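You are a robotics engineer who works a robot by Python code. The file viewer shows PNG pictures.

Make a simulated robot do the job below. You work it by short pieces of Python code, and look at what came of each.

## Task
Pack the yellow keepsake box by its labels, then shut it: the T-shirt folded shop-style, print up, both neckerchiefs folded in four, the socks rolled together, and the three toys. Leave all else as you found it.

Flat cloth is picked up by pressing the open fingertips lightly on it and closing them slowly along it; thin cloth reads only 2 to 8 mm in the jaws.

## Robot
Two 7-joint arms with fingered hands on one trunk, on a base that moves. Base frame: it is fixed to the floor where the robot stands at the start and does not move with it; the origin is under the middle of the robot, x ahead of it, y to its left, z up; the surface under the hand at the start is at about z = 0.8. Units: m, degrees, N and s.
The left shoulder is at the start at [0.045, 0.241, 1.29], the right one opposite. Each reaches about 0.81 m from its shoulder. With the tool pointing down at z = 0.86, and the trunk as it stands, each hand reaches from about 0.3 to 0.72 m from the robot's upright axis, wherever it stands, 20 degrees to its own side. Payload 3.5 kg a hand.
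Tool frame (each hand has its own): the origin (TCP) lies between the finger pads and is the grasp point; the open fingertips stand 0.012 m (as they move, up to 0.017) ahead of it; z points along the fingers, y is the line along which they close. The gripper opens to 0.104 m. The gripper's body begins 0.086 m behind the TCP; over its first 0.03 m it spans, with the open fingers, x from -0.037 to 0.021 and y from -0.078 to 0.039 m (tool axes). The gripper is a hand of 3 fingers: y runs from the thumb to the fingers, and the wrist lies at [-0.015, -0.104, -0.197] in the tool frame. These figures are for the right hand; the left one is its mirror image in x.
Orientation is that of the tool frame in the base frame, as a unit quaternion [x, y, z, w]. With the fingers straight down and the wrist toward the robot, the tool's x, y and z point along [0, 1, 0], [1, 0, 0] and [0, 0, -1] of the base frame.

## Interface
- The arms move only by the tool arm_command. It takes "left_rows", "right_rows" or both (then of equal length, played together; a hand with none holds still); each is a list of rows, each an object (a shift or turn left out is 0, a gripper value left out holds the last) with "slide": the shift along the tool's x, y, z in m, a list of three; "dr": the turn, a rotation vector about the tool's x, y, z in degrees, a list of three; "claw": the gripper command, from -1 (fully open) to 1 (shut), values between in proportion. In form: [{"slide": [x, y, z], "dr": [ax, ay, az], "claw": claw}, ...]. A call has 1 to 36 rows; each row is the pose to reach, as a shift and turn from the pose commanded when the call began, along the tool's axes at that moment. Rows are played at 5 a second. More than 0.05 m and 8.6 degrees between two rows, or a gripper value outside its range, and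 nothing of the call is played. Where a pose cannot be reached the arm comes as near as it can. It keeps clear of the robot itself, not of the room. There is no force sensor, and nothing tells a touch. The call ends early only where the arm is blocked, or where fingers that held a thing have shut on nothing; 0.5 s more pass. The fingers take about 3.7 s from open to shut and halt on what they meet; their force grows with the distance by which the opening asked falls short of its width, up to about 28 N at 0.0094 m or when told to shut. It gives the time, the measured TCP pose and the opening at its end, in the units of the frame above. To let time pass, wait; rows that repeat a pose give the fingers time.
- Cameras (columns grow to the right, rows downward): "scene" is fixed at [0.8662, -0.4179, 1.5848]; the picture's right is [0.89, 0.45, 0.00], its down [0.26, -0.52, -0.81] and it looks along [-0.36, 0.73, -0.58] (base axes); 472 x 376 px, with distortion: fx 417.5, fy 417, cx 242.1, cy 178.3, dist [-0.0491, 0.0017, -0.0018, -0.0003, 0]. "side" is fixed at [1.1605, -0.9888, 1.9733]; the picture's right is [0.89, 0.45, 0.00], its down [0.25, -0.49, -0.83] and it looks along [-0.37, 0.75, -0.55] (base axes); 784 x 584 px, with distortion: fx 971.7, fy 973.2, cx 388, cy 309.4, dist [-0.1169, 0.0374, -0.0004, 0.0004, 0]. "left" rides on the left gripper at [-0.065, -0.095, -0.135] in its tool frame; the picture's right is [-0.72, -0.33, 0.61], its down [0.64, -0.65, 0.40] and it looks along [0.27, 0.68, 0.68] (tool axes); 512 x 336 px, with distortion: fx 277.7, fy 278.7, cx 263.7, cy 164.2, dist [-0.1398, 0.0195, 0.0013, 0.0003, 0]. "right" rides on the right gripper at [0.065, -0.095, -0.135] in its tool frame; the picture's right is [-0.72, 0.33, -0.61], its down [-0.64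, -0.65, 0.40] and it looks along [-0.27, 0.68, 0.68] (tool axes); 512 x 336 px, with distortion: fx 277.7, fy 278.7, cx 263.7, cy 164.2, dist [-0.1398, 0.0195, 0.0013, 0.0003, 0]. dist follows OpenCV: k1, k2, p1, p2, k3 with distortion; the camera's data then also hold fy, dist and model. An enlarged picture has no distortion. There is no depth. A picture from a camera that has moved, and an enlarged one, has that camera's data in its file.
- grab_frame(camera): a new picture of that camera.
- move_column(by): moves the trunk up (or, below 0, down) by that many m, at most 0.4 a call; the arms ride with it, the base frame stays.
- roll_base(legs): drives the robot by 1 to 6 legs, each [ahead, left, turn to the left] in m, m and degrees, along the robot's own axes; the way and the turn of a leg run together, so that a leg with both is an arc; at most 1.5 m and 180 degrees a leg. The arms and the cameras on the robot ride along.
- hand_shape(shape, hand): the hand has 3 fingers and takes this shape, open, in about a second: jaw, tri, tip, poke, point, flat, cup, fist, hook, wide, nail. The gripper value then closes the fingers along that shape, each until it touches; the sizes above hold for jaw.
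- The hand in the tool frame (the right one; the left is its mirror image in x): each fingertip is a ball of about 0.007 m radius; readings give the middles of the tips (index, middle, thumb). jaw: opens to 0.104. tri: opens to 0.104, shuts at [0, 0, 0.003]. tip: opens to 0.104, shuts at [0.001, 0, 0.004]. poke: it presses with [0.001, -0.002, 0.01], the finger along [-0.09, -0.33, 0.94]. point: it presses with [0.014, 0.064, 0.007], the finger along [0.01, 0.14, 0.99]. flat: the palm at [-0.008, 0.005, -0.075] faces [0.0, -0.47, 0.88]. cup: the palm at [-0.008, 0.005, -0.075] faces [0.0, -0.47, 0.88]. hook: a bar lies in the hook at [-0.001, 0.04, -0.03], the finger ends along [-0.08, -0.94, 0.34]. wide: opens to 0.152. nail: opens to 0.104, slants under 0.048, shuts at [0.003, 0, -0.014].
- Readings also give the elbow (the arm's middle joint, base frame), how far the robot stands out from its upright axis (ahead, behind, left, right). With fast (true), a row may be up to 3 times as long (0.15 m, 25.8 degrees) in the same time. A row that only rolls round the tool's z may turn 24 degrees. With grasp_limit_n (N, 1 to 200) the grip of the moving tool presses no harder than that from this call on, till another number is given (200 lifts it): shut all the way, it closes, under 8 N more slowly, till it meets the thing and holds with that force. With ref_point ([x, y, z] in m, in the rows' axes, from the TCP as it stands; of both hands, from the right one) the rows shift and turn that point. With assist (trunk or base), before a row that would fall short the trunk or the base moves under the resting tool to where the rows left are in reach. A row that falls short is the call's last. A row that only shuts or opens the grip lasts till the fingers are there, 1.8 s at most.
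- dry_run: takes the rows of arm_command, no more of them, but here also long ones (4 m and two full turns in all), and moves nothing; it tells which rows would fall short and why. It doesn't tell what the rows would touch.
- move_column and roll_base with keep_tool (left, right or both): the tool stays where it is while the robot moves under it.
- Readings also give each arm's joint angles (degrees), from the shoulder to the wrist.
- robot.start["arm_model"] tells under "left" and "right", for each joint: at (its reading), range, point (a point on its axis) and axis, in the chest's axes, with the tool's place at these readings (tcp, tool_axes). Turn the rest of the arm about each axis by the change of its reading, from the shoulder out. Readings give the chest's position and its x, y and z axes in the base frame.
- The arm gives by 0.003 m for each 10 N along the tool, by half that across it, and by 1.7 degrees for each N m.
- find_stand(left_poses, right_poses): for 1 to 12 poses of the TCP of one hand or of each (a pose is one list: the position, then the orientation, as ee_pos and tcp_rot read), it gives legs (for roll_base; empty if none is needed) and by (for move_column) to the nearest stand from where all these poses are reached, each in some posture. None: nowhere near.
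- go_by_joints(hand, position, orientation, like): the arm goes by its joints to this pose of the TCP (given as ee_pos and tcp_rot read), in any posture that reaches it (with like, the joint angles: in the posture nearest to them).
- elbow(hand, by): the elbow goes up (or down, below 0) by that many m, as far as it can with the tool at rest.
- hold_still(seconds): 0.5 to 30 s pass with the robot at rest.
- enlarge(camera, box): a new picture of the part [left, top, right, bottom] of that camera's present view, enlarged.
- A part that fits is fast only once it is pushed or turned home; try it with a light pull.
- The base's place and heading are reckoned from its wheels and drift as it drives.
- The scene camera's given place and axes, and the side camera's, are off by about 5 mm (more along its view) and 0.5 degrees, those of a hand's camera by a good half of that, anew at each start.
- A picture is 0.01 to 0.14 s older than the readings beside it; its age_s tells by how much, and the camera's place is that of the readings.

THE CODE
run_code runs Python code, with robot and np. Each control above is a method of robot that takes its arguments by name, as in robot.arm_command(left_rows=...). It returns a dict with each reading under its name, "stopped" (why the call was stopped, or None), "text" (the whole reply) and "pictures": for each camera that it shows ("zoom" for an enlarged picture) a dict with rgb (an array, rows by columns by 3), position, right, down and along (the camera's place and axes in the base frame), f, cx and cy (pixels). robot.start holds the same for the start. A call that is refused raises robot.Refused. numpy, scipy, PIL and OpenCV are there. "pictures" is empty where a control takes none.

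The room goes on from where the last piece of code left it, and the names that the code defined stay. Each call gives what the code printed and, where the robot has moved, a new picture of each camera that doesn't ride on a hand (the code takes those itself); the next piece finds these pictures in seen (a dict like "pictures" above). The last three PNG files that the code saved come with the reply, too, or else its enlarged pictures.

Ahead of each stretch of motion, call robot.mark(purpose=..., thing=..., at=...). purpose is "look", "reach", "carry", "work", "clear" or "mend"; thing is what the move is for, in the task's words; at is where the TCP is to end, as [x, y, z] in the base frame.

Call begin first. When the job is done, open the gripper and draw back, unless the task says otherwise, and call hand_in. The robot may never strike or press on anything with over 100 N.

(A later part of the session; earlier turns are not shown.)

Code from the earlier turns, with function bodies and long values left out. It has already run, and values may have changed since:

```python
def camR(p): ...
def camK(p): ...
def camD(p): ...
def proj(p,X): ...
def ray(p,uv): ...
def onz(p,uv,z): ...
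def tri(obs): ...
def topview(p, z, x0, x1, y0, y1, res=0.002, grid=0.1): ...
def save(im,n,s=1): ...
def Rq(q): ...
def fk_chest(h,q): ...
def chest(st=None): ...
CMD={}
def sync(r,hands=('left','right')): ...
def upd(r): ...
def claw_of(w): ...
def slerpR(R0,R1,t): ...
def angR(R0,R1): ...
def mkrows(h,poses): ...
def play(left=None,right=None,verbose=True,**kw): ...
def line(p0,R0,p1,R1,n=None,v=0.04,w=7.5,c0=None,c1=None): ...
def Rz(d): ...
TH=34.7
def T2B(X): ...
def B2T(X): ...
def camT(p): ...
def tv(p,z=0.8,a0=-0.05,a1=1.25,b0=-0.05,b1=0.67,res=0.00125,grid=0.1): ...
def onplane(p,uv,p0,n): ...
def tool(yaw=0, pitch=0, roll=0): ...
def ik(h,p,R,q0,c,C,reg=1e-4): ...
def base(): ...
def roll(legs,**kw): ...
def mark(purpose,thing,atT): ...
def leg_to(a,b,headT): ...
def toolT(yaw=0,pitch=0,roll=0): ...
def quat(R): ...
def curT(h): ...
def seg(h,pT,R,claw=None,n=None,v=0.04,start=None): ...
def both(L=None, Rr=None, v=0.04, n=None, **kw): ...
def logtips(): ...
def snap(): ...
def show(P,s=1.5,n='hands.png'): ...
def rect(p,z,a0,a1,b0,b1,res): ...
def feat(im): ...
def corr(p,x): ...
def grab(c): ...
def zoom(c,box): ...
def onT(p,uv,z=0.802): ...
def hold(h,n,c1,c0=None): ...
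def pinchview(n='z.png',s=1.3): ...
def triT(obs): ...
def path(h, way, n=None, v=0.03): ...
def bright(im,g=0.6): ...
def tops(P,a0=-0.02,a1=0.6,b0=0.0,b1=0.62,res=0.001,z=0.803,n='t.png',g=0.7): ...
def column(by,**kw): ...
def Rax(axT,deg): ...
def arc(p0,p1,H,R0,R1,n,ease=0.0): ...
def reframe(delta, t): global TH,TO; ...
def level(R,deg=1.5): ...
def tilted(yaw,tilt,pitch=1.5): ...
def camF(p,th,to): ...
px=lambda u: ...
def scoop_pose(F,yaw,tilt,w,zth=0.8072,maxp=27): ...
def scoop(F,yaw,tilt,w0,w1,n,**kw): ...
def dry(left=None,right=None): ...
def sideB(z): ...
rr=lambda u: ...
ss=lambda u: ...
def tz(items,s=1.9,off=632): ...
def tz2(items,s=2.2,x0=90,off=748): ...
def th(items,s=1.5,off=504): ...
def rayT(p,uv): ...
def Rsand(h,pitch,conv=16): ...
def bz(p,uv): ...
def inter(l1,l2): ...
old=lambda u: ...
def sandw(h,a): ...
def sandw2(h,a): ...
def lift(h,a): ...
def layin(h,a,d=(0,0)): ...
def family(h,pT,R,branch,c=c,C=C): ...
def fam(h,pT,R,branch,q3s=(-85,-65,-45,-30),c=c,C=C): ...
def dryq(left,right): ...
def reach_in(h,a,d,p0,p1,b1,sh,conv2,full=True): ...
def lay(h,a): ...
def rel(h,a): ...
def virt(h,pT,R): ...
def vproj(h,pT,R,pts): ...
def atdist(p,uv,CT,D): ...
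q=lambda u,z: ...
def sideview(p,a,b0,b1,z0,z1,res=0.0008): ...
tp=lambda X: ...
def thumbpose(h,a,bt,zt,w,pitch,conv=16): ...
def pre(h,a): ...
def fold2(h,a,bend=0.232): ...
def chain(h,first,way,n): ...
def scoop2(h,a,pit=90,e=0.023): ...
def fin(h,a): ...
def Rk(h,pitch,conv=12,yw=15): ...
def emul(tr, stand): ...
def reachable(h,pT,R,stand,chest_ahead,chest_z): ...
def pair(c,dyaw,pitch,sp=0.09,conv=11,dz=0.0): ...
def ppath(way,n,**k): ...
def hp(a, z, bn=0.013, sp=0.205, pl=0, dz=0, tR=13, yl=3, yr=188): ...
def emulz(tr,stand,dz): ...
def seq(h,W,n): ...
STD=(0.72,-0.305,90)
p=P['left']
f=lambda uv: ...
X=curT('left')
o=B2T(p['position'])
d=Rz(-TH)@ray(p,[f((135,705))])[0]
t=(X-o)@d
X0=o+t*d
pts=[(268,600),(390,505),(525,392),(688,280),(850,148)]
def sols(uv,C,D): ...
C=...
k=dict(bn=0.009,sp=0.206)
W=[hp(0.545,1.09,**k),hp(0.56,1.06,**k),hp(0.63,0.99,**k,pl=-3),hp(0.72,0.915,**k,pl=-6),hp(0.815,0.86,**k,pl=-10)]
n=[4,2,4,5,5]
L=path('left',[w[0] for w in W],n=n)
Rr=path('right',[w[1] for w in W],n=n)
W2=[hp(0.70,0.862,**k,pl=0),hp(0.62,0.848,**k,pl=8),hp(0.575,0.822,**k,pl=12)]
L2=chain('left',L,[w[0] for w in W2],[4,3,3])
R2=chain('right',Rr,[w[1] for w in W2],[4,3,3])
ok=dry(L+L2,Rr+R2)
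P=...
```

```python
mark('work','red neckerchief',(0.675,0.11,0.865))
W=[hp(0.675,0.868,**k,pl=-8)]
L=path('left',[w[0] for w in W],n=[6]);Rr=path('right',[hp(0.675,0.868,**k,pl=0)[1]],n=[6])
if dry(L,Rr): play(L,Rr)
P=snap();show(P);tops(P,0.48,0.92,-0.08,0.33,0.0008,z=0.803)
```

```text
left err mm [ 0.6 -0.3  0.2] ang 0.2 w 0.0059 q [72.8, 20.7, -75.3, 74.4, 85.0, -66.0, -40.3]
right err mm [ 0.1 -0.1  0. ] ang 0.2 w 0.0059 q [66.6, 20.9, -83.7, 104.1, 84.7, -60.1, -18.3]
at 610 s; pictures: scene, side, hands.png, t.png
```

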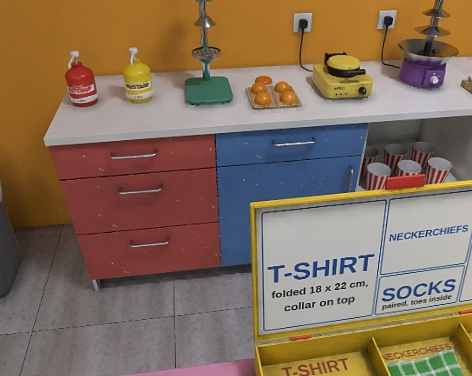

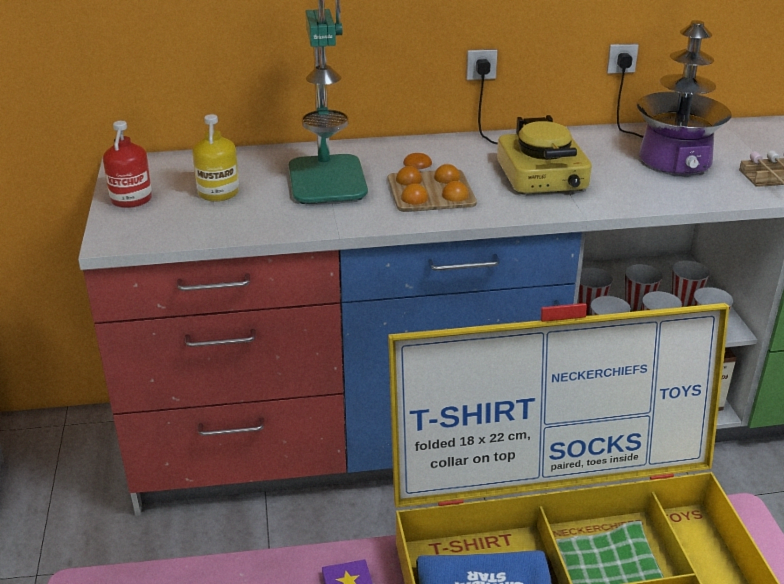

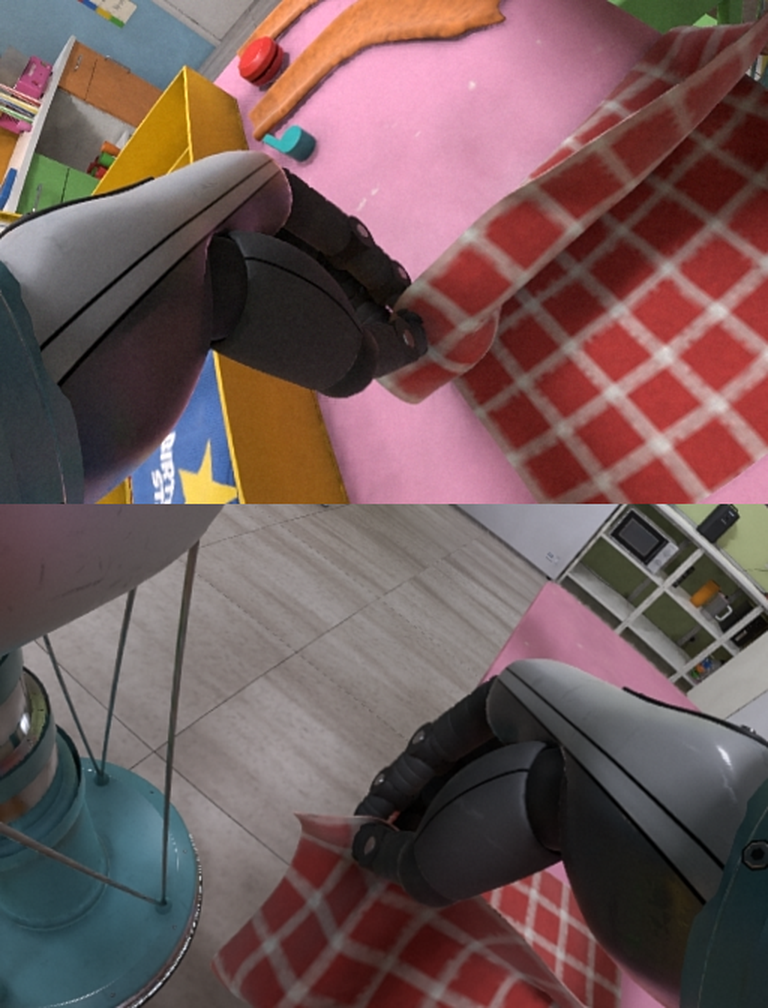

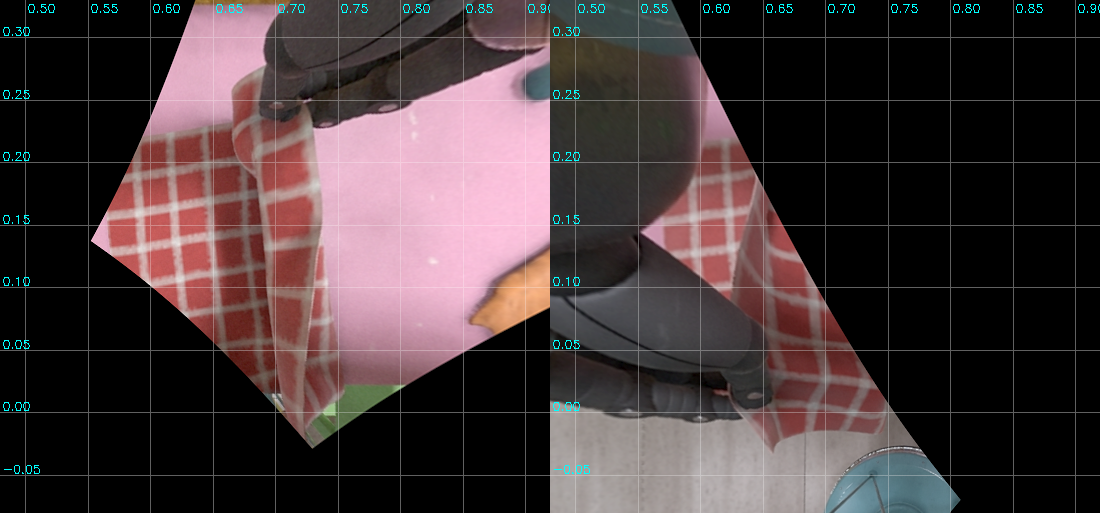

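```python
mark('mend','red neckerchief',(0.675,0.12,0.868))
sp=0.207
W=[hp(0.645,0.97,bn=0.02,sp=sp,pl=-2),hp(0.575,1.10,bn=0.04,sp=sp),hp(0.555,1.098,bn=0.041,sp=sp),hp(0.57,1.06,bn=0.041,sp=sp),hp(0.64,0.99,bn=0.035,sp=sp,pl=-3),hp(0.73,0.915,bn=0.024,sp=sp,pl=-6),hp(0.82,0.86,bn=0.014,sp=sp,pl=-10)]
n=[4,5,4,3,4,5,5]
L=path('left',[w[0] for w in W]+[hp(0.675,0.868,bn=0.012,sp=sp,pl=-10)[0]],n=n+[6]);Rr=path('right',[w[1] for w in W]+[hp(0.675,0.868,bn=0.012,sp=sp,pl=0)[1]],n=n+[6])
print(len(L))
if dry(L,Rr): play(L,Rr)
P=snap();show(P);tops(P,0.48,0.92,-0.08,0.33,0.0008,z=0.803)
```

```text
36
left err mm [-0.  -0.4  0.1] ang 0.4 w 0.0059 q [76.5, 19.8, -80.8, 72.4, 87.8, -64.2, -40.0]
right err mm [ 0.5 -0.2 -0.2] ang 0.4 w 0.0059 q [73.3, 21.0, -91.4, 103.3, 89.8, -53.7, -18.6]
at 619 s; pictures: scene, side, hands.png, t.png
```

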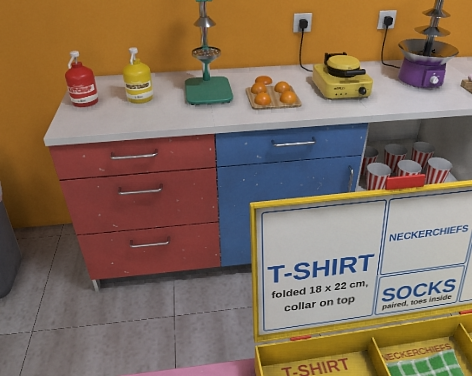

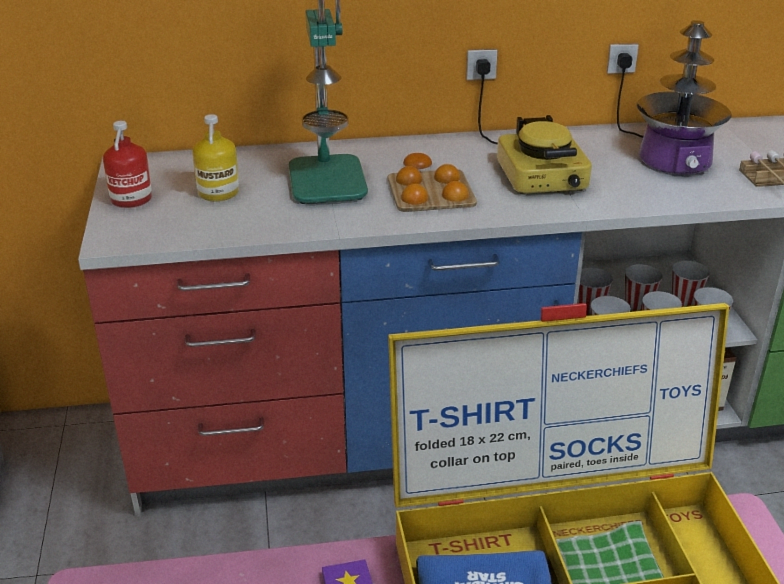

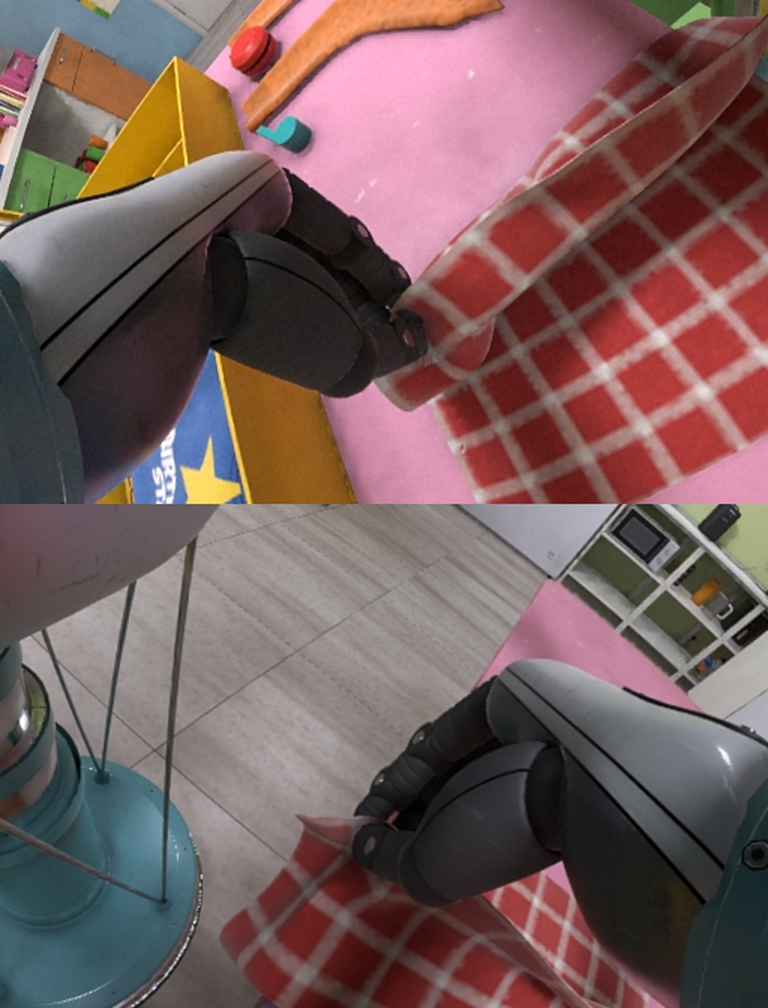

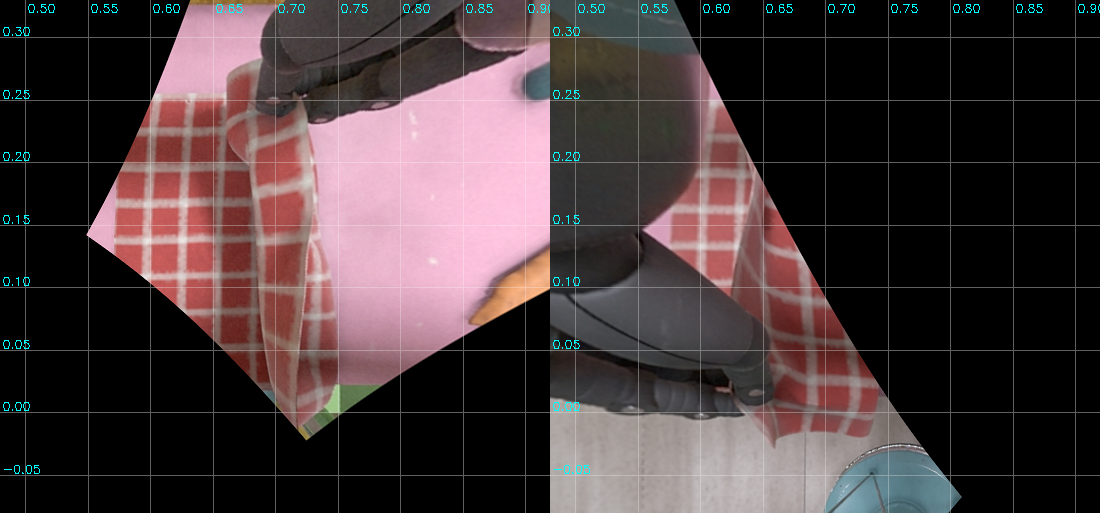

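```python
mark('work','red neckerchief',(0.585,0.107,0.822))
def hp2(al,ar,z,bn,pl): 
    w=hp(al,z,bn=bn,sp=sp,pl=pl);v=hp(ar,z,bn=bn,sp=sp,pl=pl);return w[0],v[1]
W=[hp2(0.63,0.626,0.85,0.006,6),hp2(0.598,0.591,0.832,0.004,14),hp2(0.589,0.581,0.821,0.004,18)]
n=[3,3,2]
L=path('left',[w[0] for w in W],n=n);Rr=path('right',[w[1] for w in W],n=n)
if dry(L,Rr): play(L,Rr)
P=snap();show(P);tops(P,0.48,0.92,-0.08,0.33,0.0008,z=0.806)
```

```text
left err mm [0.1 0.2 0. ] ang 0.1 w 0.0059 q [55.3, 34.7, -61.1, 67.0, 114.0, -59.7, -81.6]
right err mm [ 0.8 -0.2  0.6] ang 0.3 w 0.0037 q [69.9, -9.3, -92.7, 73.2, 81.4, -68.9, -15.2]
at 621 s; pictures: scene, side, hands.png, t.png
```

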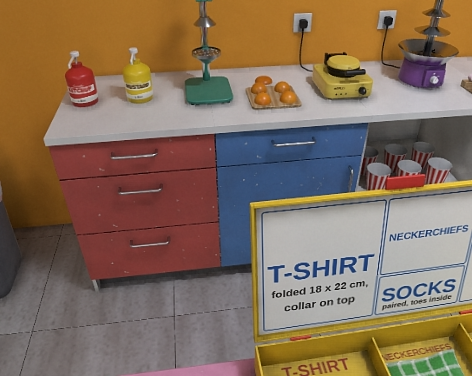

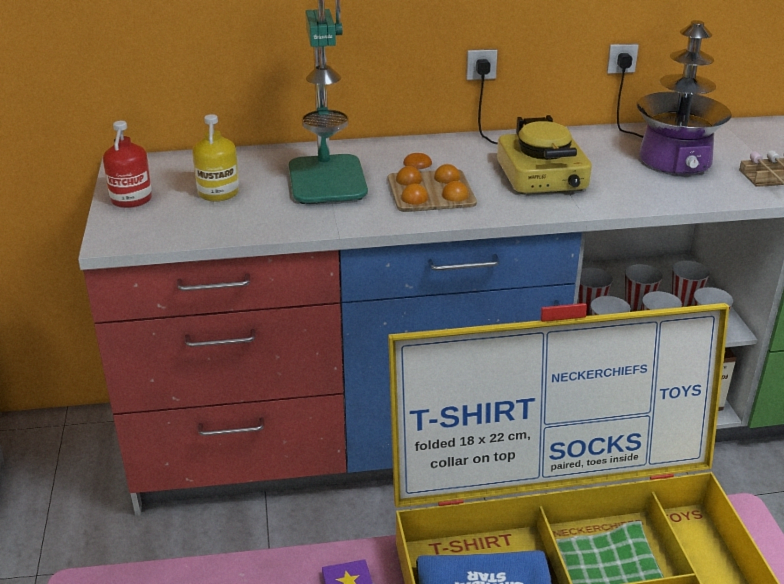

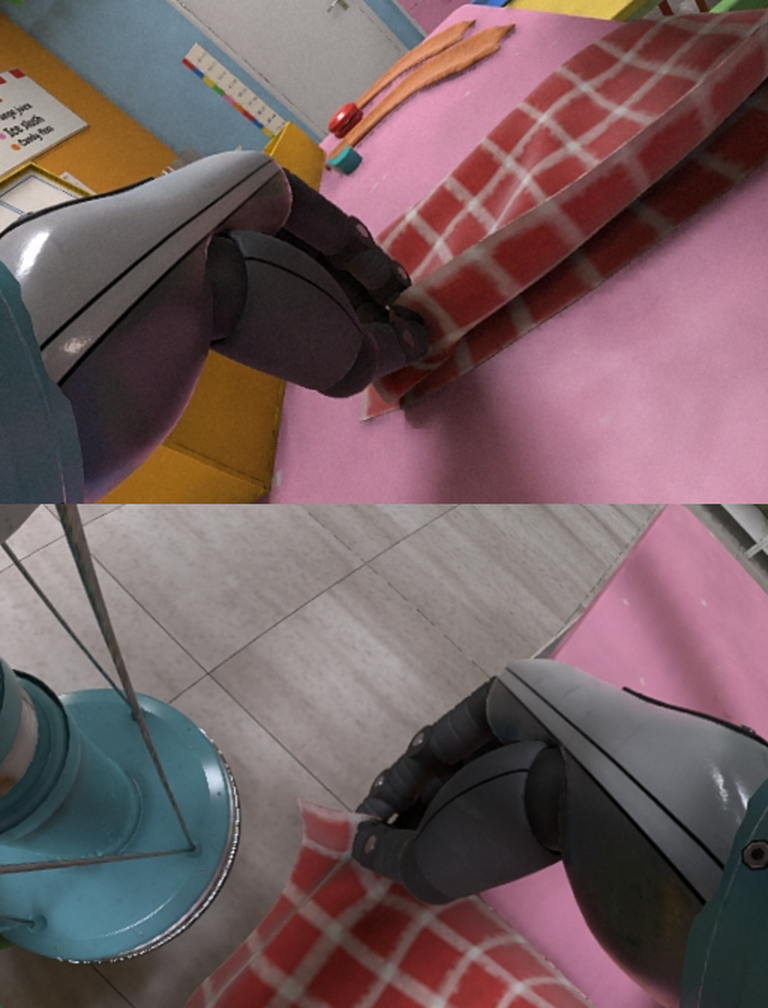

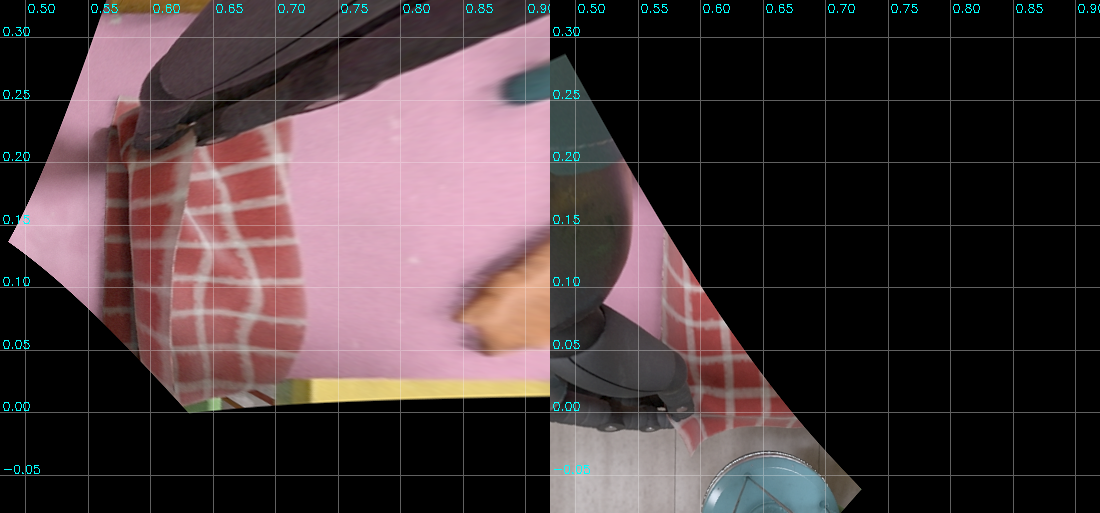

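```python
mark('clear','red neckerchief',(0.56,0.107,0.92))
c=claw_of(0.032)
L=[(CMD['left'][0],CMD['left'][1],c)]*2;Rr=[(CMD['right'][0],CMD['right'][1],c)]*2
W=[hp2(0.582,0.574,0.835,0.004,16),hp2(0.57,0.566,0.865,0.004,10),hp2(0.555,0.60,0.93,0.004,0)]
L+=chain('left',L,[w[0]+(c,) for w in W],[2,2,3]);Rr+=chain('right',Rr,[w[1]+(c,) for w in W],[2,2,3])
if dry(L,Rr): play(L,Rr)
P=snap();show(P);tops(P,0.48,0.92,-0.08,0.33,0.0008,z=0.806)
```

```text
left err mm [-0.7 -0.4 -0.3] ang 0.1 w 0.0314 q [73.6, 42.2, -68.7, 84.7, 101.0, -69.0, -52.7]
right err mm [ 0.2 -0.3  0.3] ang 0.2 w 0.0311 q [72.1, 7.4, -80.0, 98.8, 84.7, -65.0, -8.9]
at 624 s; pictures: scene, side, hands.png, t.png
```

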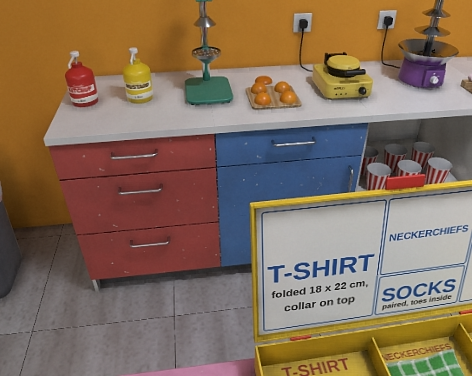

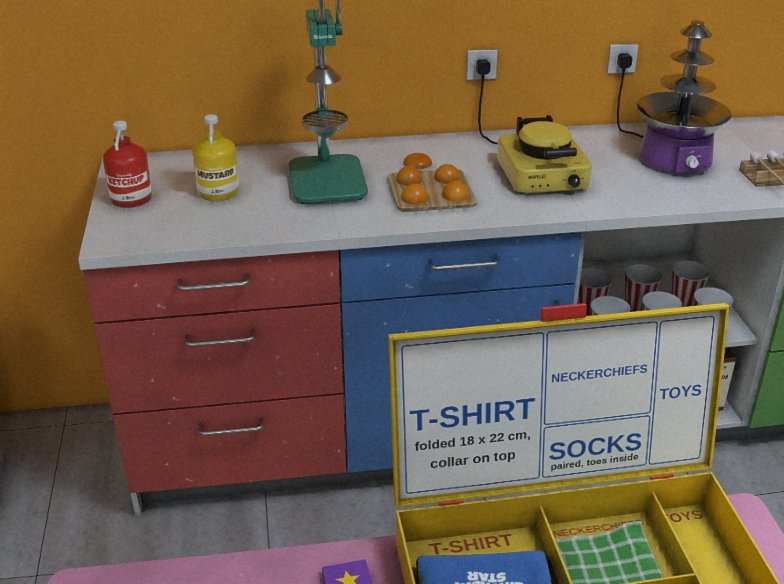

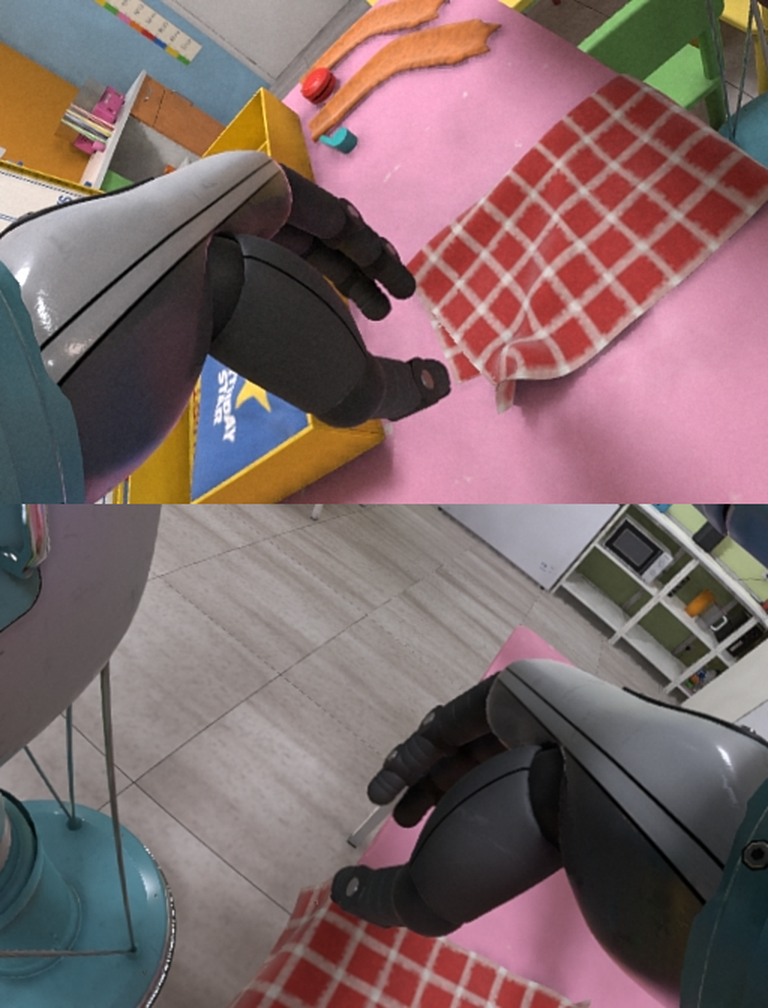

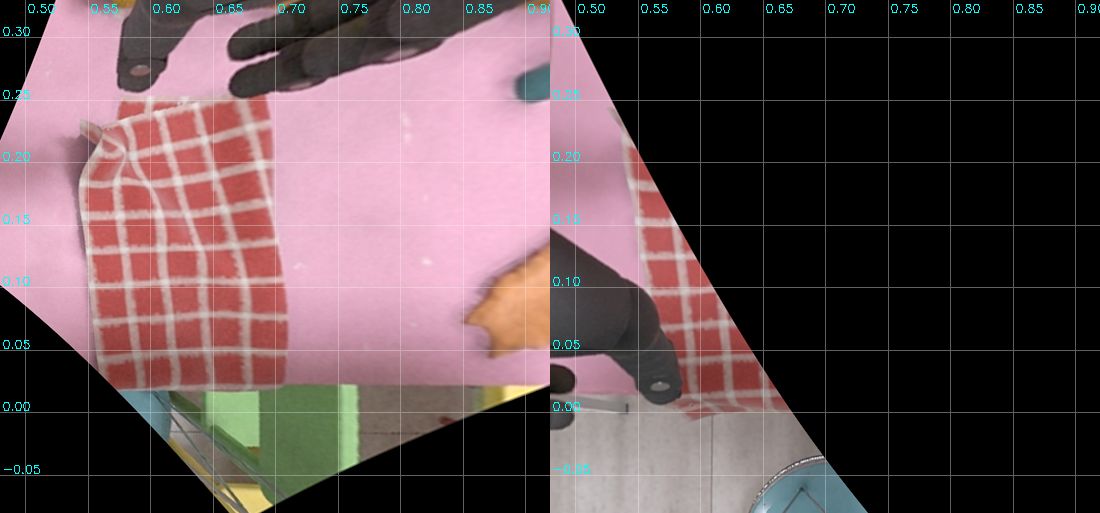

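```python
Za=zoom('left',[265,170,415,290]);save(bright(Za['rgb'],0.7),'a.png',2.2)
print(B2T(Za['position']))
```

```text
[0.463  0.1396 1.0634]
at 624 s; pictures: a.png
```

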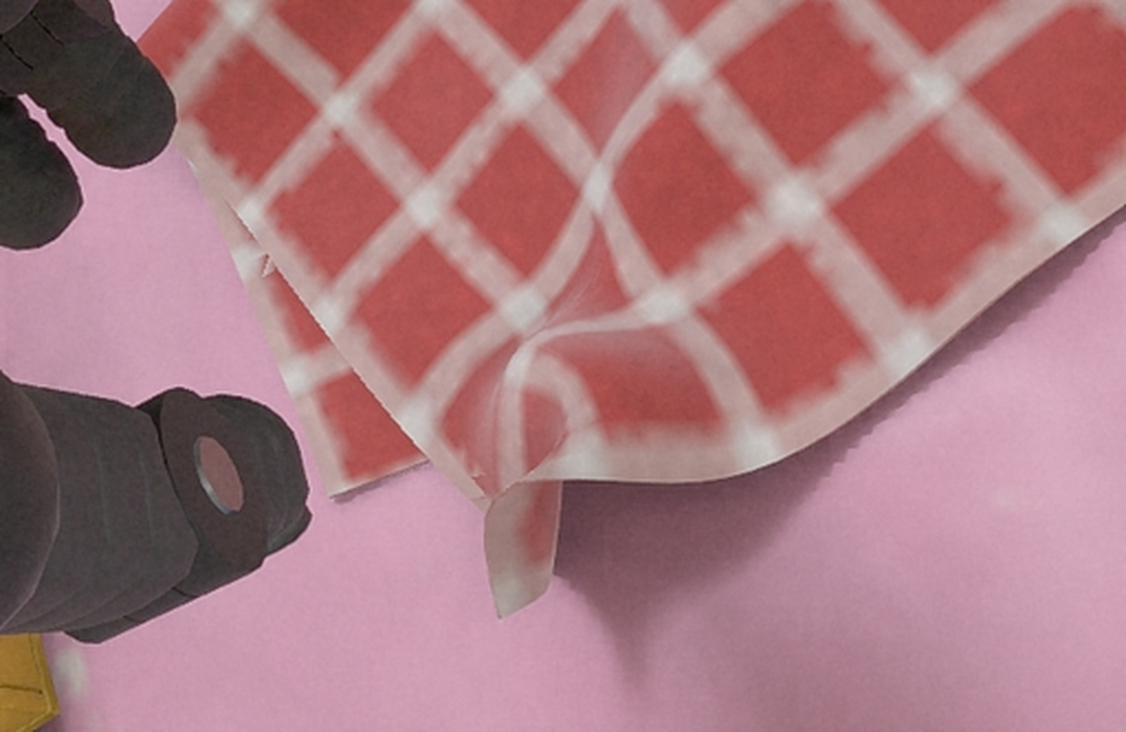

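```python
pts={'tip':(500,615),'c1':(585,472),'c2':(765,465),'c3':(920,365),'c4':(1070,243),'x11':(525,345),'x21':(662,303),'lowc':(332,497),'e1':(487,507),'e2':(408,425)}
for z in(0.803,0.815,0.825,0.835):
    print(z,{k_:onT(Za,[np.array(v)/2.2],z)[0][:2].round(3).tolist() for k_,v in pts.items()})
# chain from c4 on the table
C=onT(Za,[np.array(pts['c4'])/2.2],0.804)[0]
o=B2T(Za['position'])
for k_ in('c3','c2','c1','tip'):
    d=Rz(-TH)@ray(Za,[np.array(pts[k_])/2.2])[0];w=o-C;bq=w@d;disc=bq*bq-(w@w-0.0285**2)
    s=[o+(-bq+sg*np.sqrt(max(disc,0)))*d for sg in(-1,1)];print(k_,[x.round(3) for x in s]);C=s[0]
```

```text
0.803 {'tip': [0.545, 0.235], 'c1': [0.557, 0.211], 'c2': [0.544, 0.185], 'c3': [0.545, 0.157], 'c4': [0.549, 0.13], 'x11': [0.581, 0.209], 'x21': [0.574, 0.185], 'lowc': [0.577, 0.255], 'e1': [0.561, 0.229], 'e2': [0.58, 0.235]}
0.815 {'tip': [0.541, 0.231], 'c1': [0.553, 0.208], 'c2': [0.54, 0.183], 'c3': [0.541, 0.157], 'c4': [0.545, 0.13], 'x11': [0.576, 0.206], 'x21': [0.569, 0.183], 'lowc': [0.572, 0.249], 'e1': [0.556, 0.225], 'e2': [0.575, 0.231]}
0.825 {'tip': [0.538, 0.227], 'c1': [0.549, 0.205], 'c2': [0.537, 0.181], 'c3': [0.538, 0.156], 'c4': [0.541, 0.131], 'x11': [0.571, 0.203], 'x21': [0.565, 0.181], 'lowc': [0.567, 0.245], 'e1': [0.552, 0.221], 'e2': [0.57, 0.227]}
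0.835 {'tip': [0.535, 0.223], 'c1': [0.545, 0.202], 'c2': [0.534, 0.179], 'c3': [0.535, 0.155], 'c4': [0.538, 0.131], 'x11': [0.566, 0.201], 'x21': [0.56, 0.179], 'lowc': [0.563, 0.241], 'e1': [0.549, 0.218], 'e2': [0.566, 0.224]}
c3 [array([0.542, 0.157, 0.811]), array([0.546, 0.158, 0.798])]
c2 [array([0.537, 0.181, 0.825]), array([0.543, 0.185, 0.805])]
c1 [array([0.541, 0.199, 0.847]), array([0.551, 0.206, 0.821])]
tip [array([0.525, 0.212, 0.867]), array([0.535, 0.224, 0.835])]
at 624 s; pictures: none, as the robot has not moved
```

```python
mark('mend','red neckerchief',(0.552,0.197,0.818))
c=claw_of(0.044);RL=tilted(5,0,5)
L=path('left',[((0.55,0.198,0.86),RL,c),((0.551,0.197,0.818),RL,c)],n=[3,3])
L+=[(L[-1][0],RL,1.0)]*2
if dry(L,None): play(L,None,grasp_limit_n=8)
logtips()
Za=zoom('left',[200,140,380,290]);save(bright(Za['rgb'],0.7),'a.png',1.8)
```

```text
left err mm [-0.3 -0.4  0.2] ang 0.1 w 0.0 q [59.9, 41.4, -68.8, 77.9, 102.8, -57.2, -66.4]
left 1.0 0.0 [[-0.0078, 0.0023, 0.0038], [0.011, 0.0002, 0.0039], [0.0005, -0.0049, 0.0043]]
right 0.38 0.0311 [[0.0059, 0.0229, 0.0046], [-0.0109, 0.0222, 0.0039], [-0.0007, -0.0238, 0.0026]]
at 629 s; pictures: scene, side, a.png
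```

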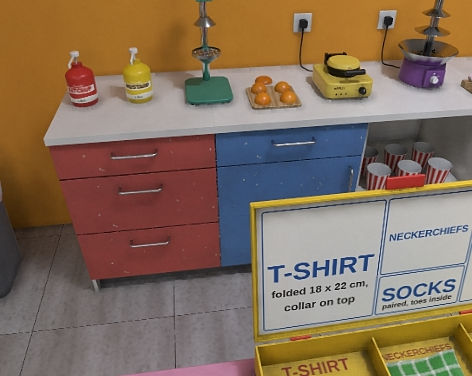

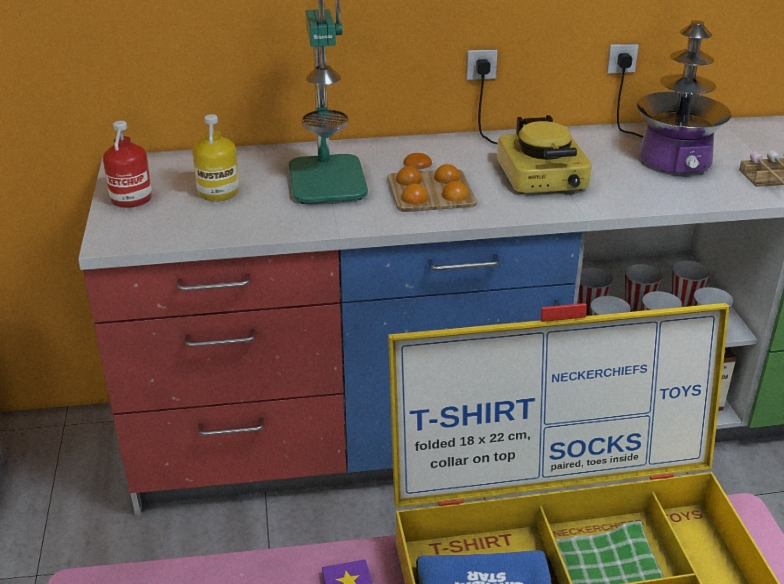

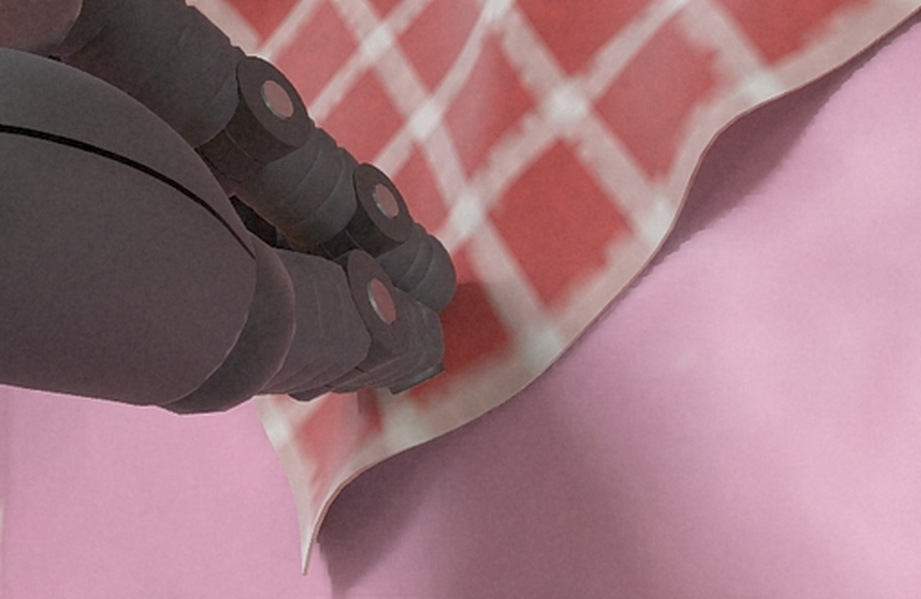

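```python
mark('mend','red neckerchief',(0.525,0.19,0.85))
c=claw_of(0.046)
L=path('left',[((0.549,0.197,0.838),RL,1.0),((0.522,0.192,0.852),tilted(8,0,22),c)],n=[2,5])
if dry(L,None): play(L,None)
Z1=Za;Za=zoom('left',[230,100,450,280]);save(bright(Za['rgb'],0.7),'a.png',2.2)
P=snap();tops(P,0.48,0.78,0.0,0.30,0.0006,z=0.806)
```

```text
left err mm [ 0.4 -0.5 -0.1] ang 0.3 w 0.0374 q [50.2, 48.0, -55.8, 77.2, 121.4, -59.1, -82.6]
at 631 s; pictures: scene, side, a.png, t.png
```

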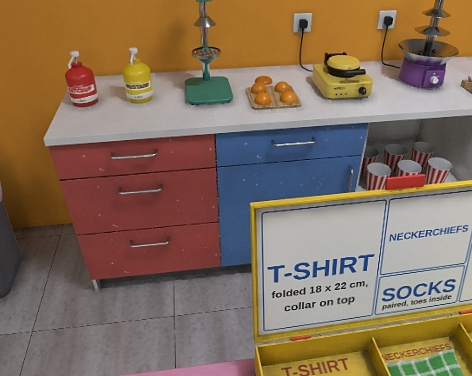

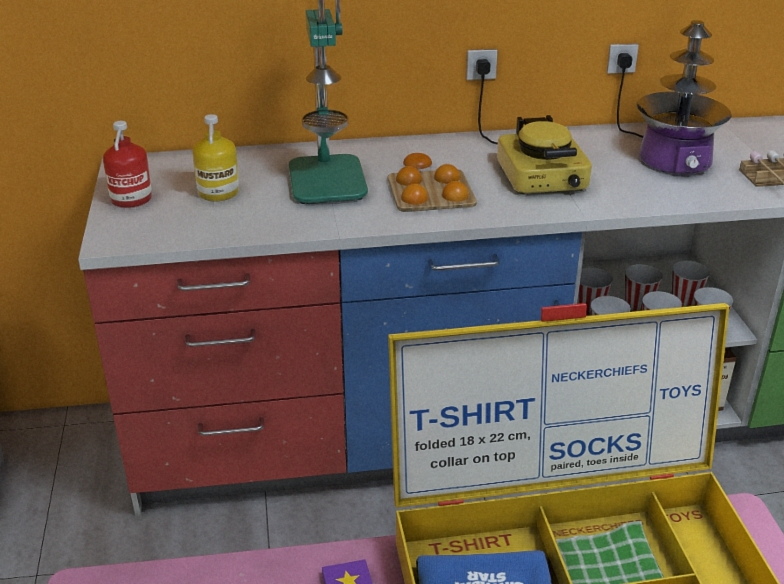

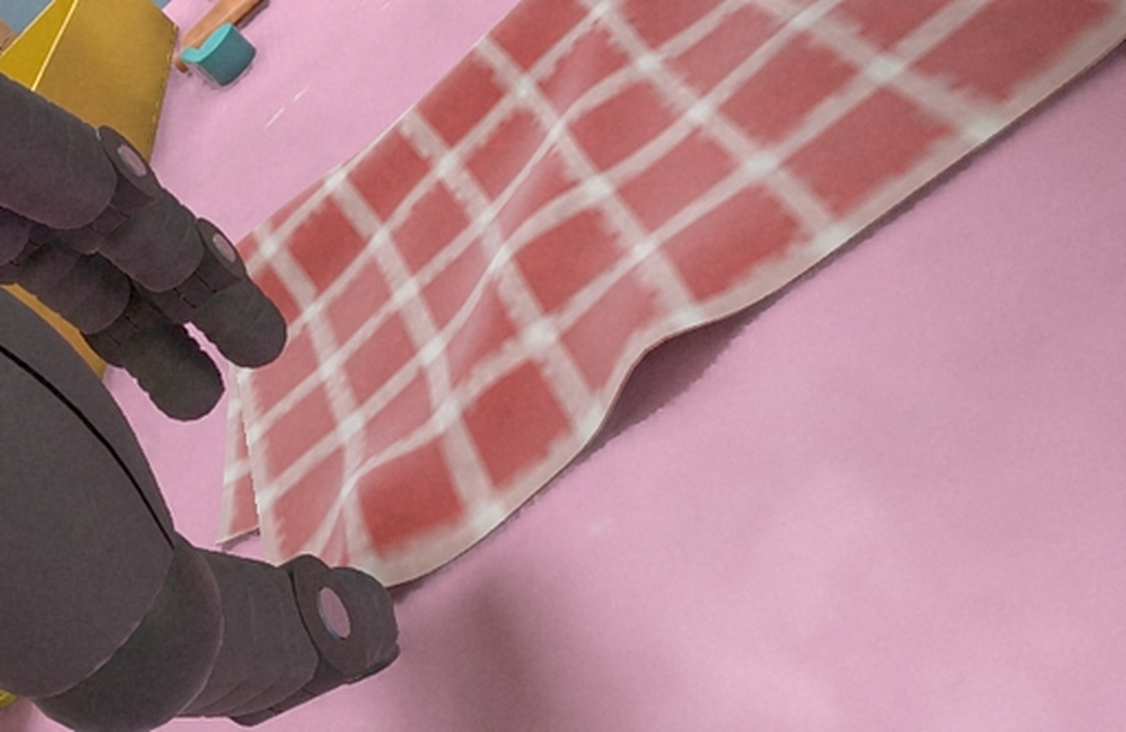

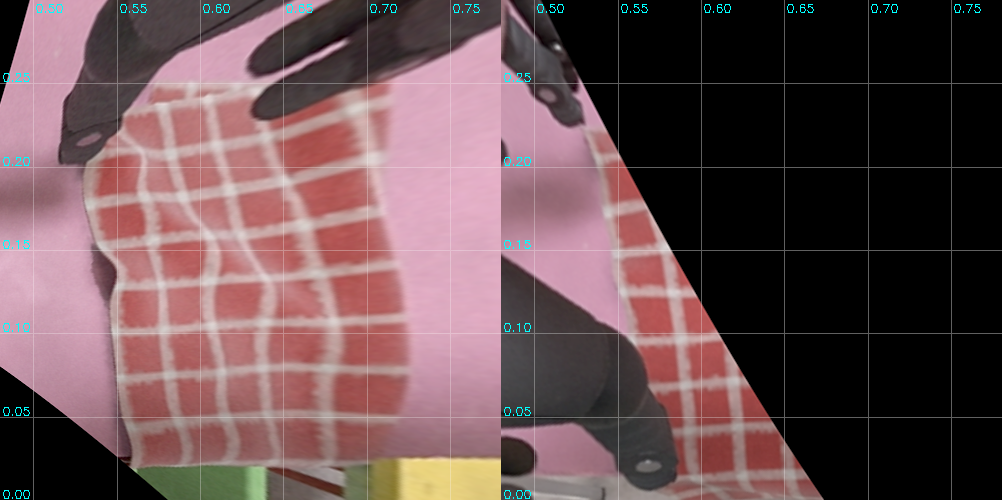

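```python
mark('mend','red neckerchief',(0.665,0.215,0.8145))
RL=tilted(5,0,-10);c=claw_of(0.012)
print((Rz(-TH)@RL)[:,2])
L=path('left',[((0.60,0.207,0.85),tilted(5,0,0),c),((0.625,0.208,0.8145),RL,c),((0.645,0.211,0.8145),RL,c)],n=[4,3,3])
if dry(L,None): play(L,None)
P=snap();show(P);tops(P,0.48,0.78,0.0,0.30,0.0006,z=0.804)
```

```text
[-0.173  -0.0151 -0.9848]
left err mm [-0.4  0.   0. ] ang 0.3 w 0.0144 q [70.5, 23.1, -81.1, 72.1, 85.0, -59.7, -42.1]
at 633 s; pictures: scene, side, hands.png, t.png
```

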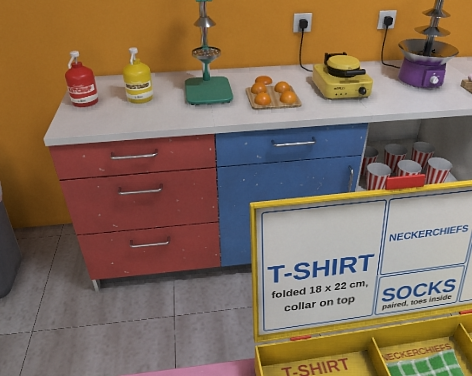

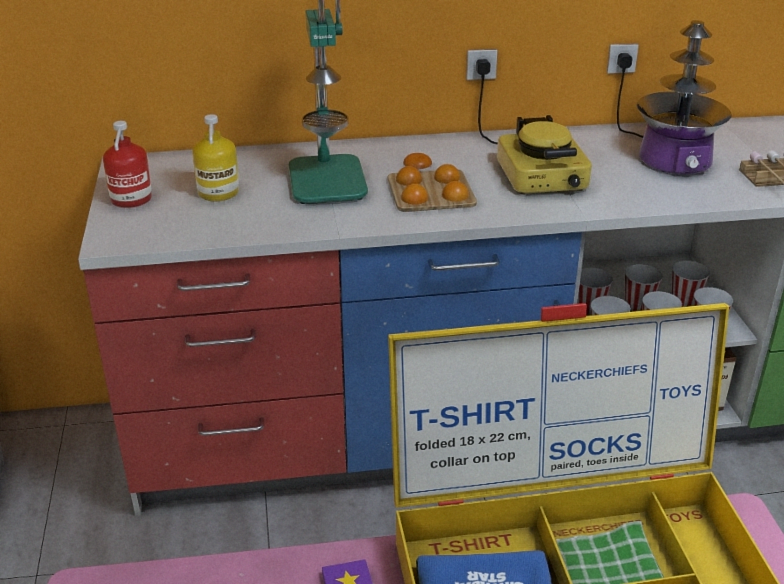

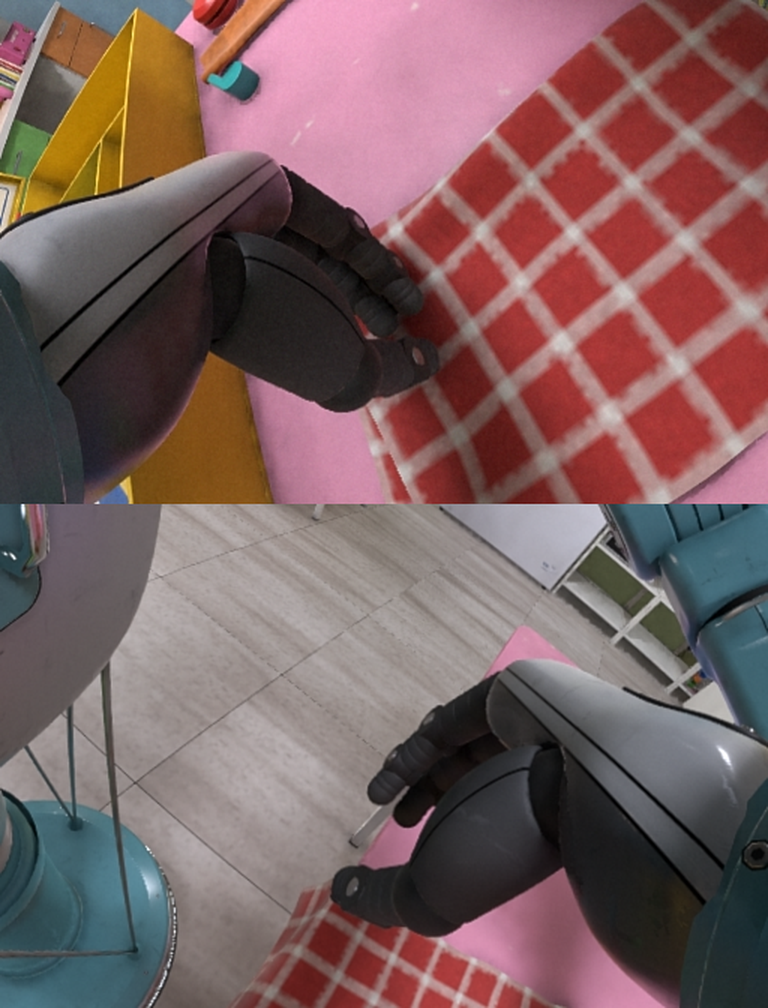

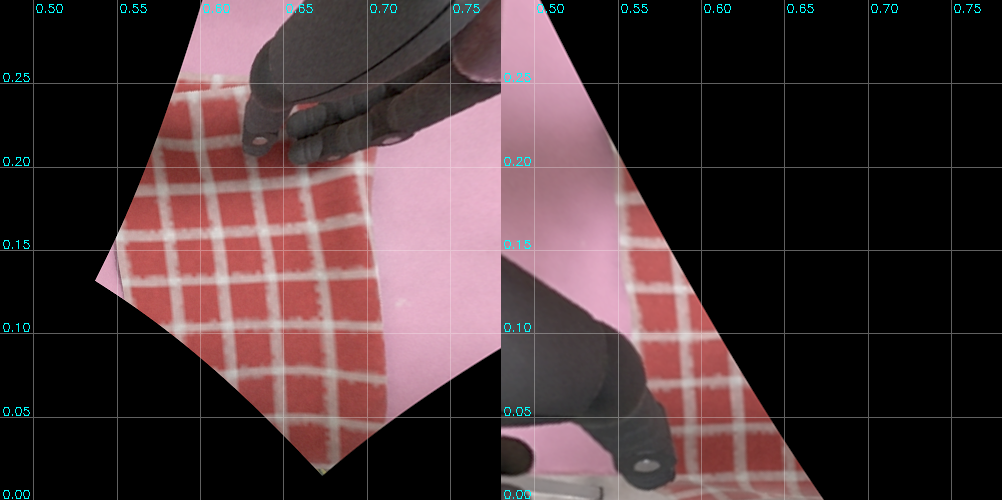

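```python
mark('mend','red neckerchief',(0.668,0.216,0.8152))
L=path('left',[((0.668,0.216,0.8152),RL,c),((0.666,0.216,0.84),RL,c),((0.58,0.17,0.94),tilted(15,0,-6),c)],n=[4,2,4])
if dry(L,None): play(L,None)
P=snap();show(P);tops(P,0.48,0.78,0.0,0.30,0.0006,z=0.804)
```

```text
left err mm [ 0.1 -0.5 -0.3] ang 0.1 w 0.0144 q [76.8, 45.5, -74.5, 102.8, 87.9, -64.8, -22.3]
at 636 s; pictures: scene, side, hands.png, t.png
```

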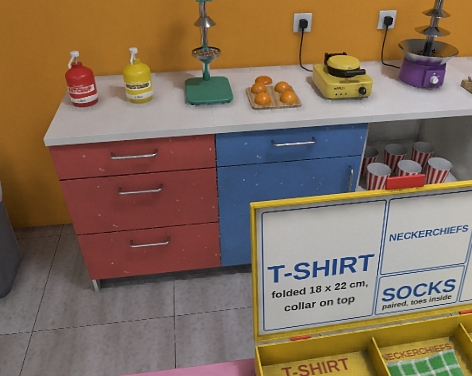

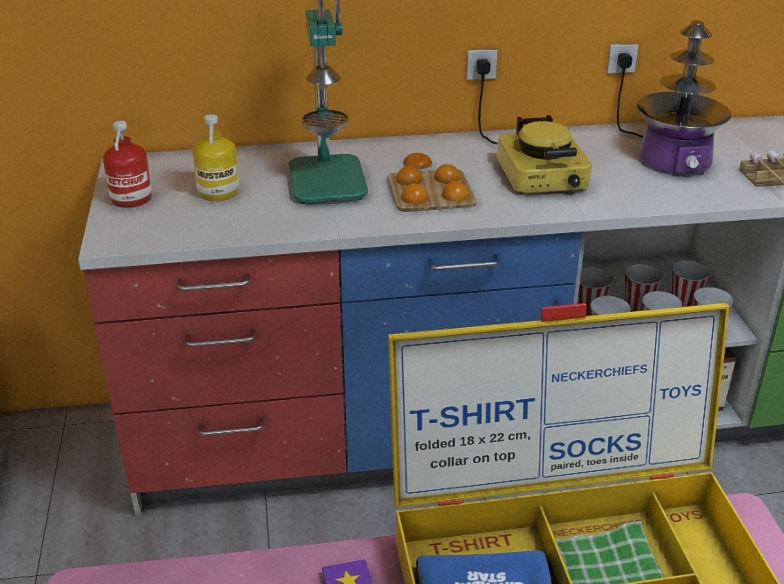

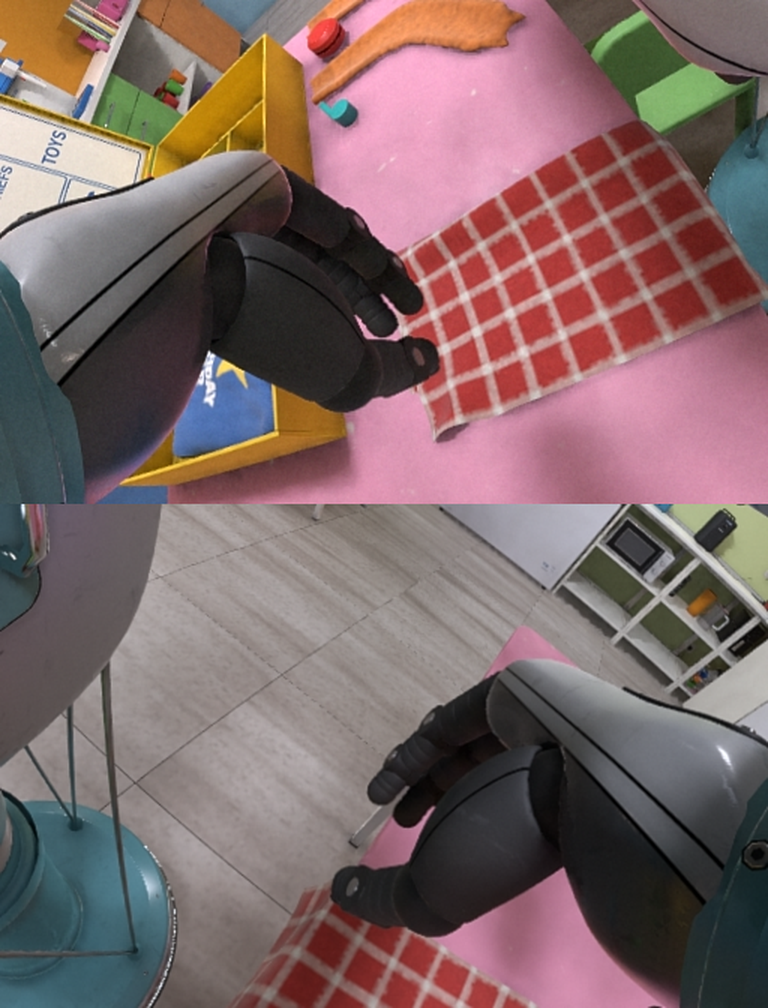

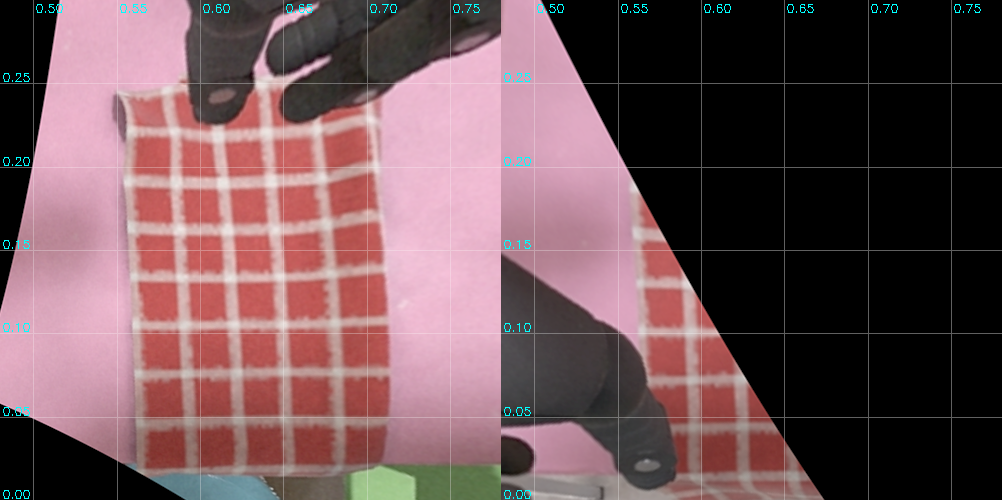

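```python
mark('mend','red neckerchief',(0.662,0.205,0.815))
L=path('left',[((0.608,0.198,0.845),RL,c),((0.615,0.2,0.815),RL,c),((0.66,0.205,0.815),RL,c),((0.66,0.205,0.84),RL,c),((0.575,0.14,0.94),tilted(25,0,-6),c)],n=[4,3,7,2,4])
if dry(L,None): play(L,None)
P=snap();show(P);tops(P,0.48,0.78,0.0,0.30,0.0006,z=0.804)
```

```text
left err mm [ 0.4 -0.3  0.4] ang 0.2 w 0.0144 q [76.0, 51.2, -75.5, 114.6, 79.4, -62.3, -4.2]
at 640 s; pictures: scene, side, hands.png, t.png
```

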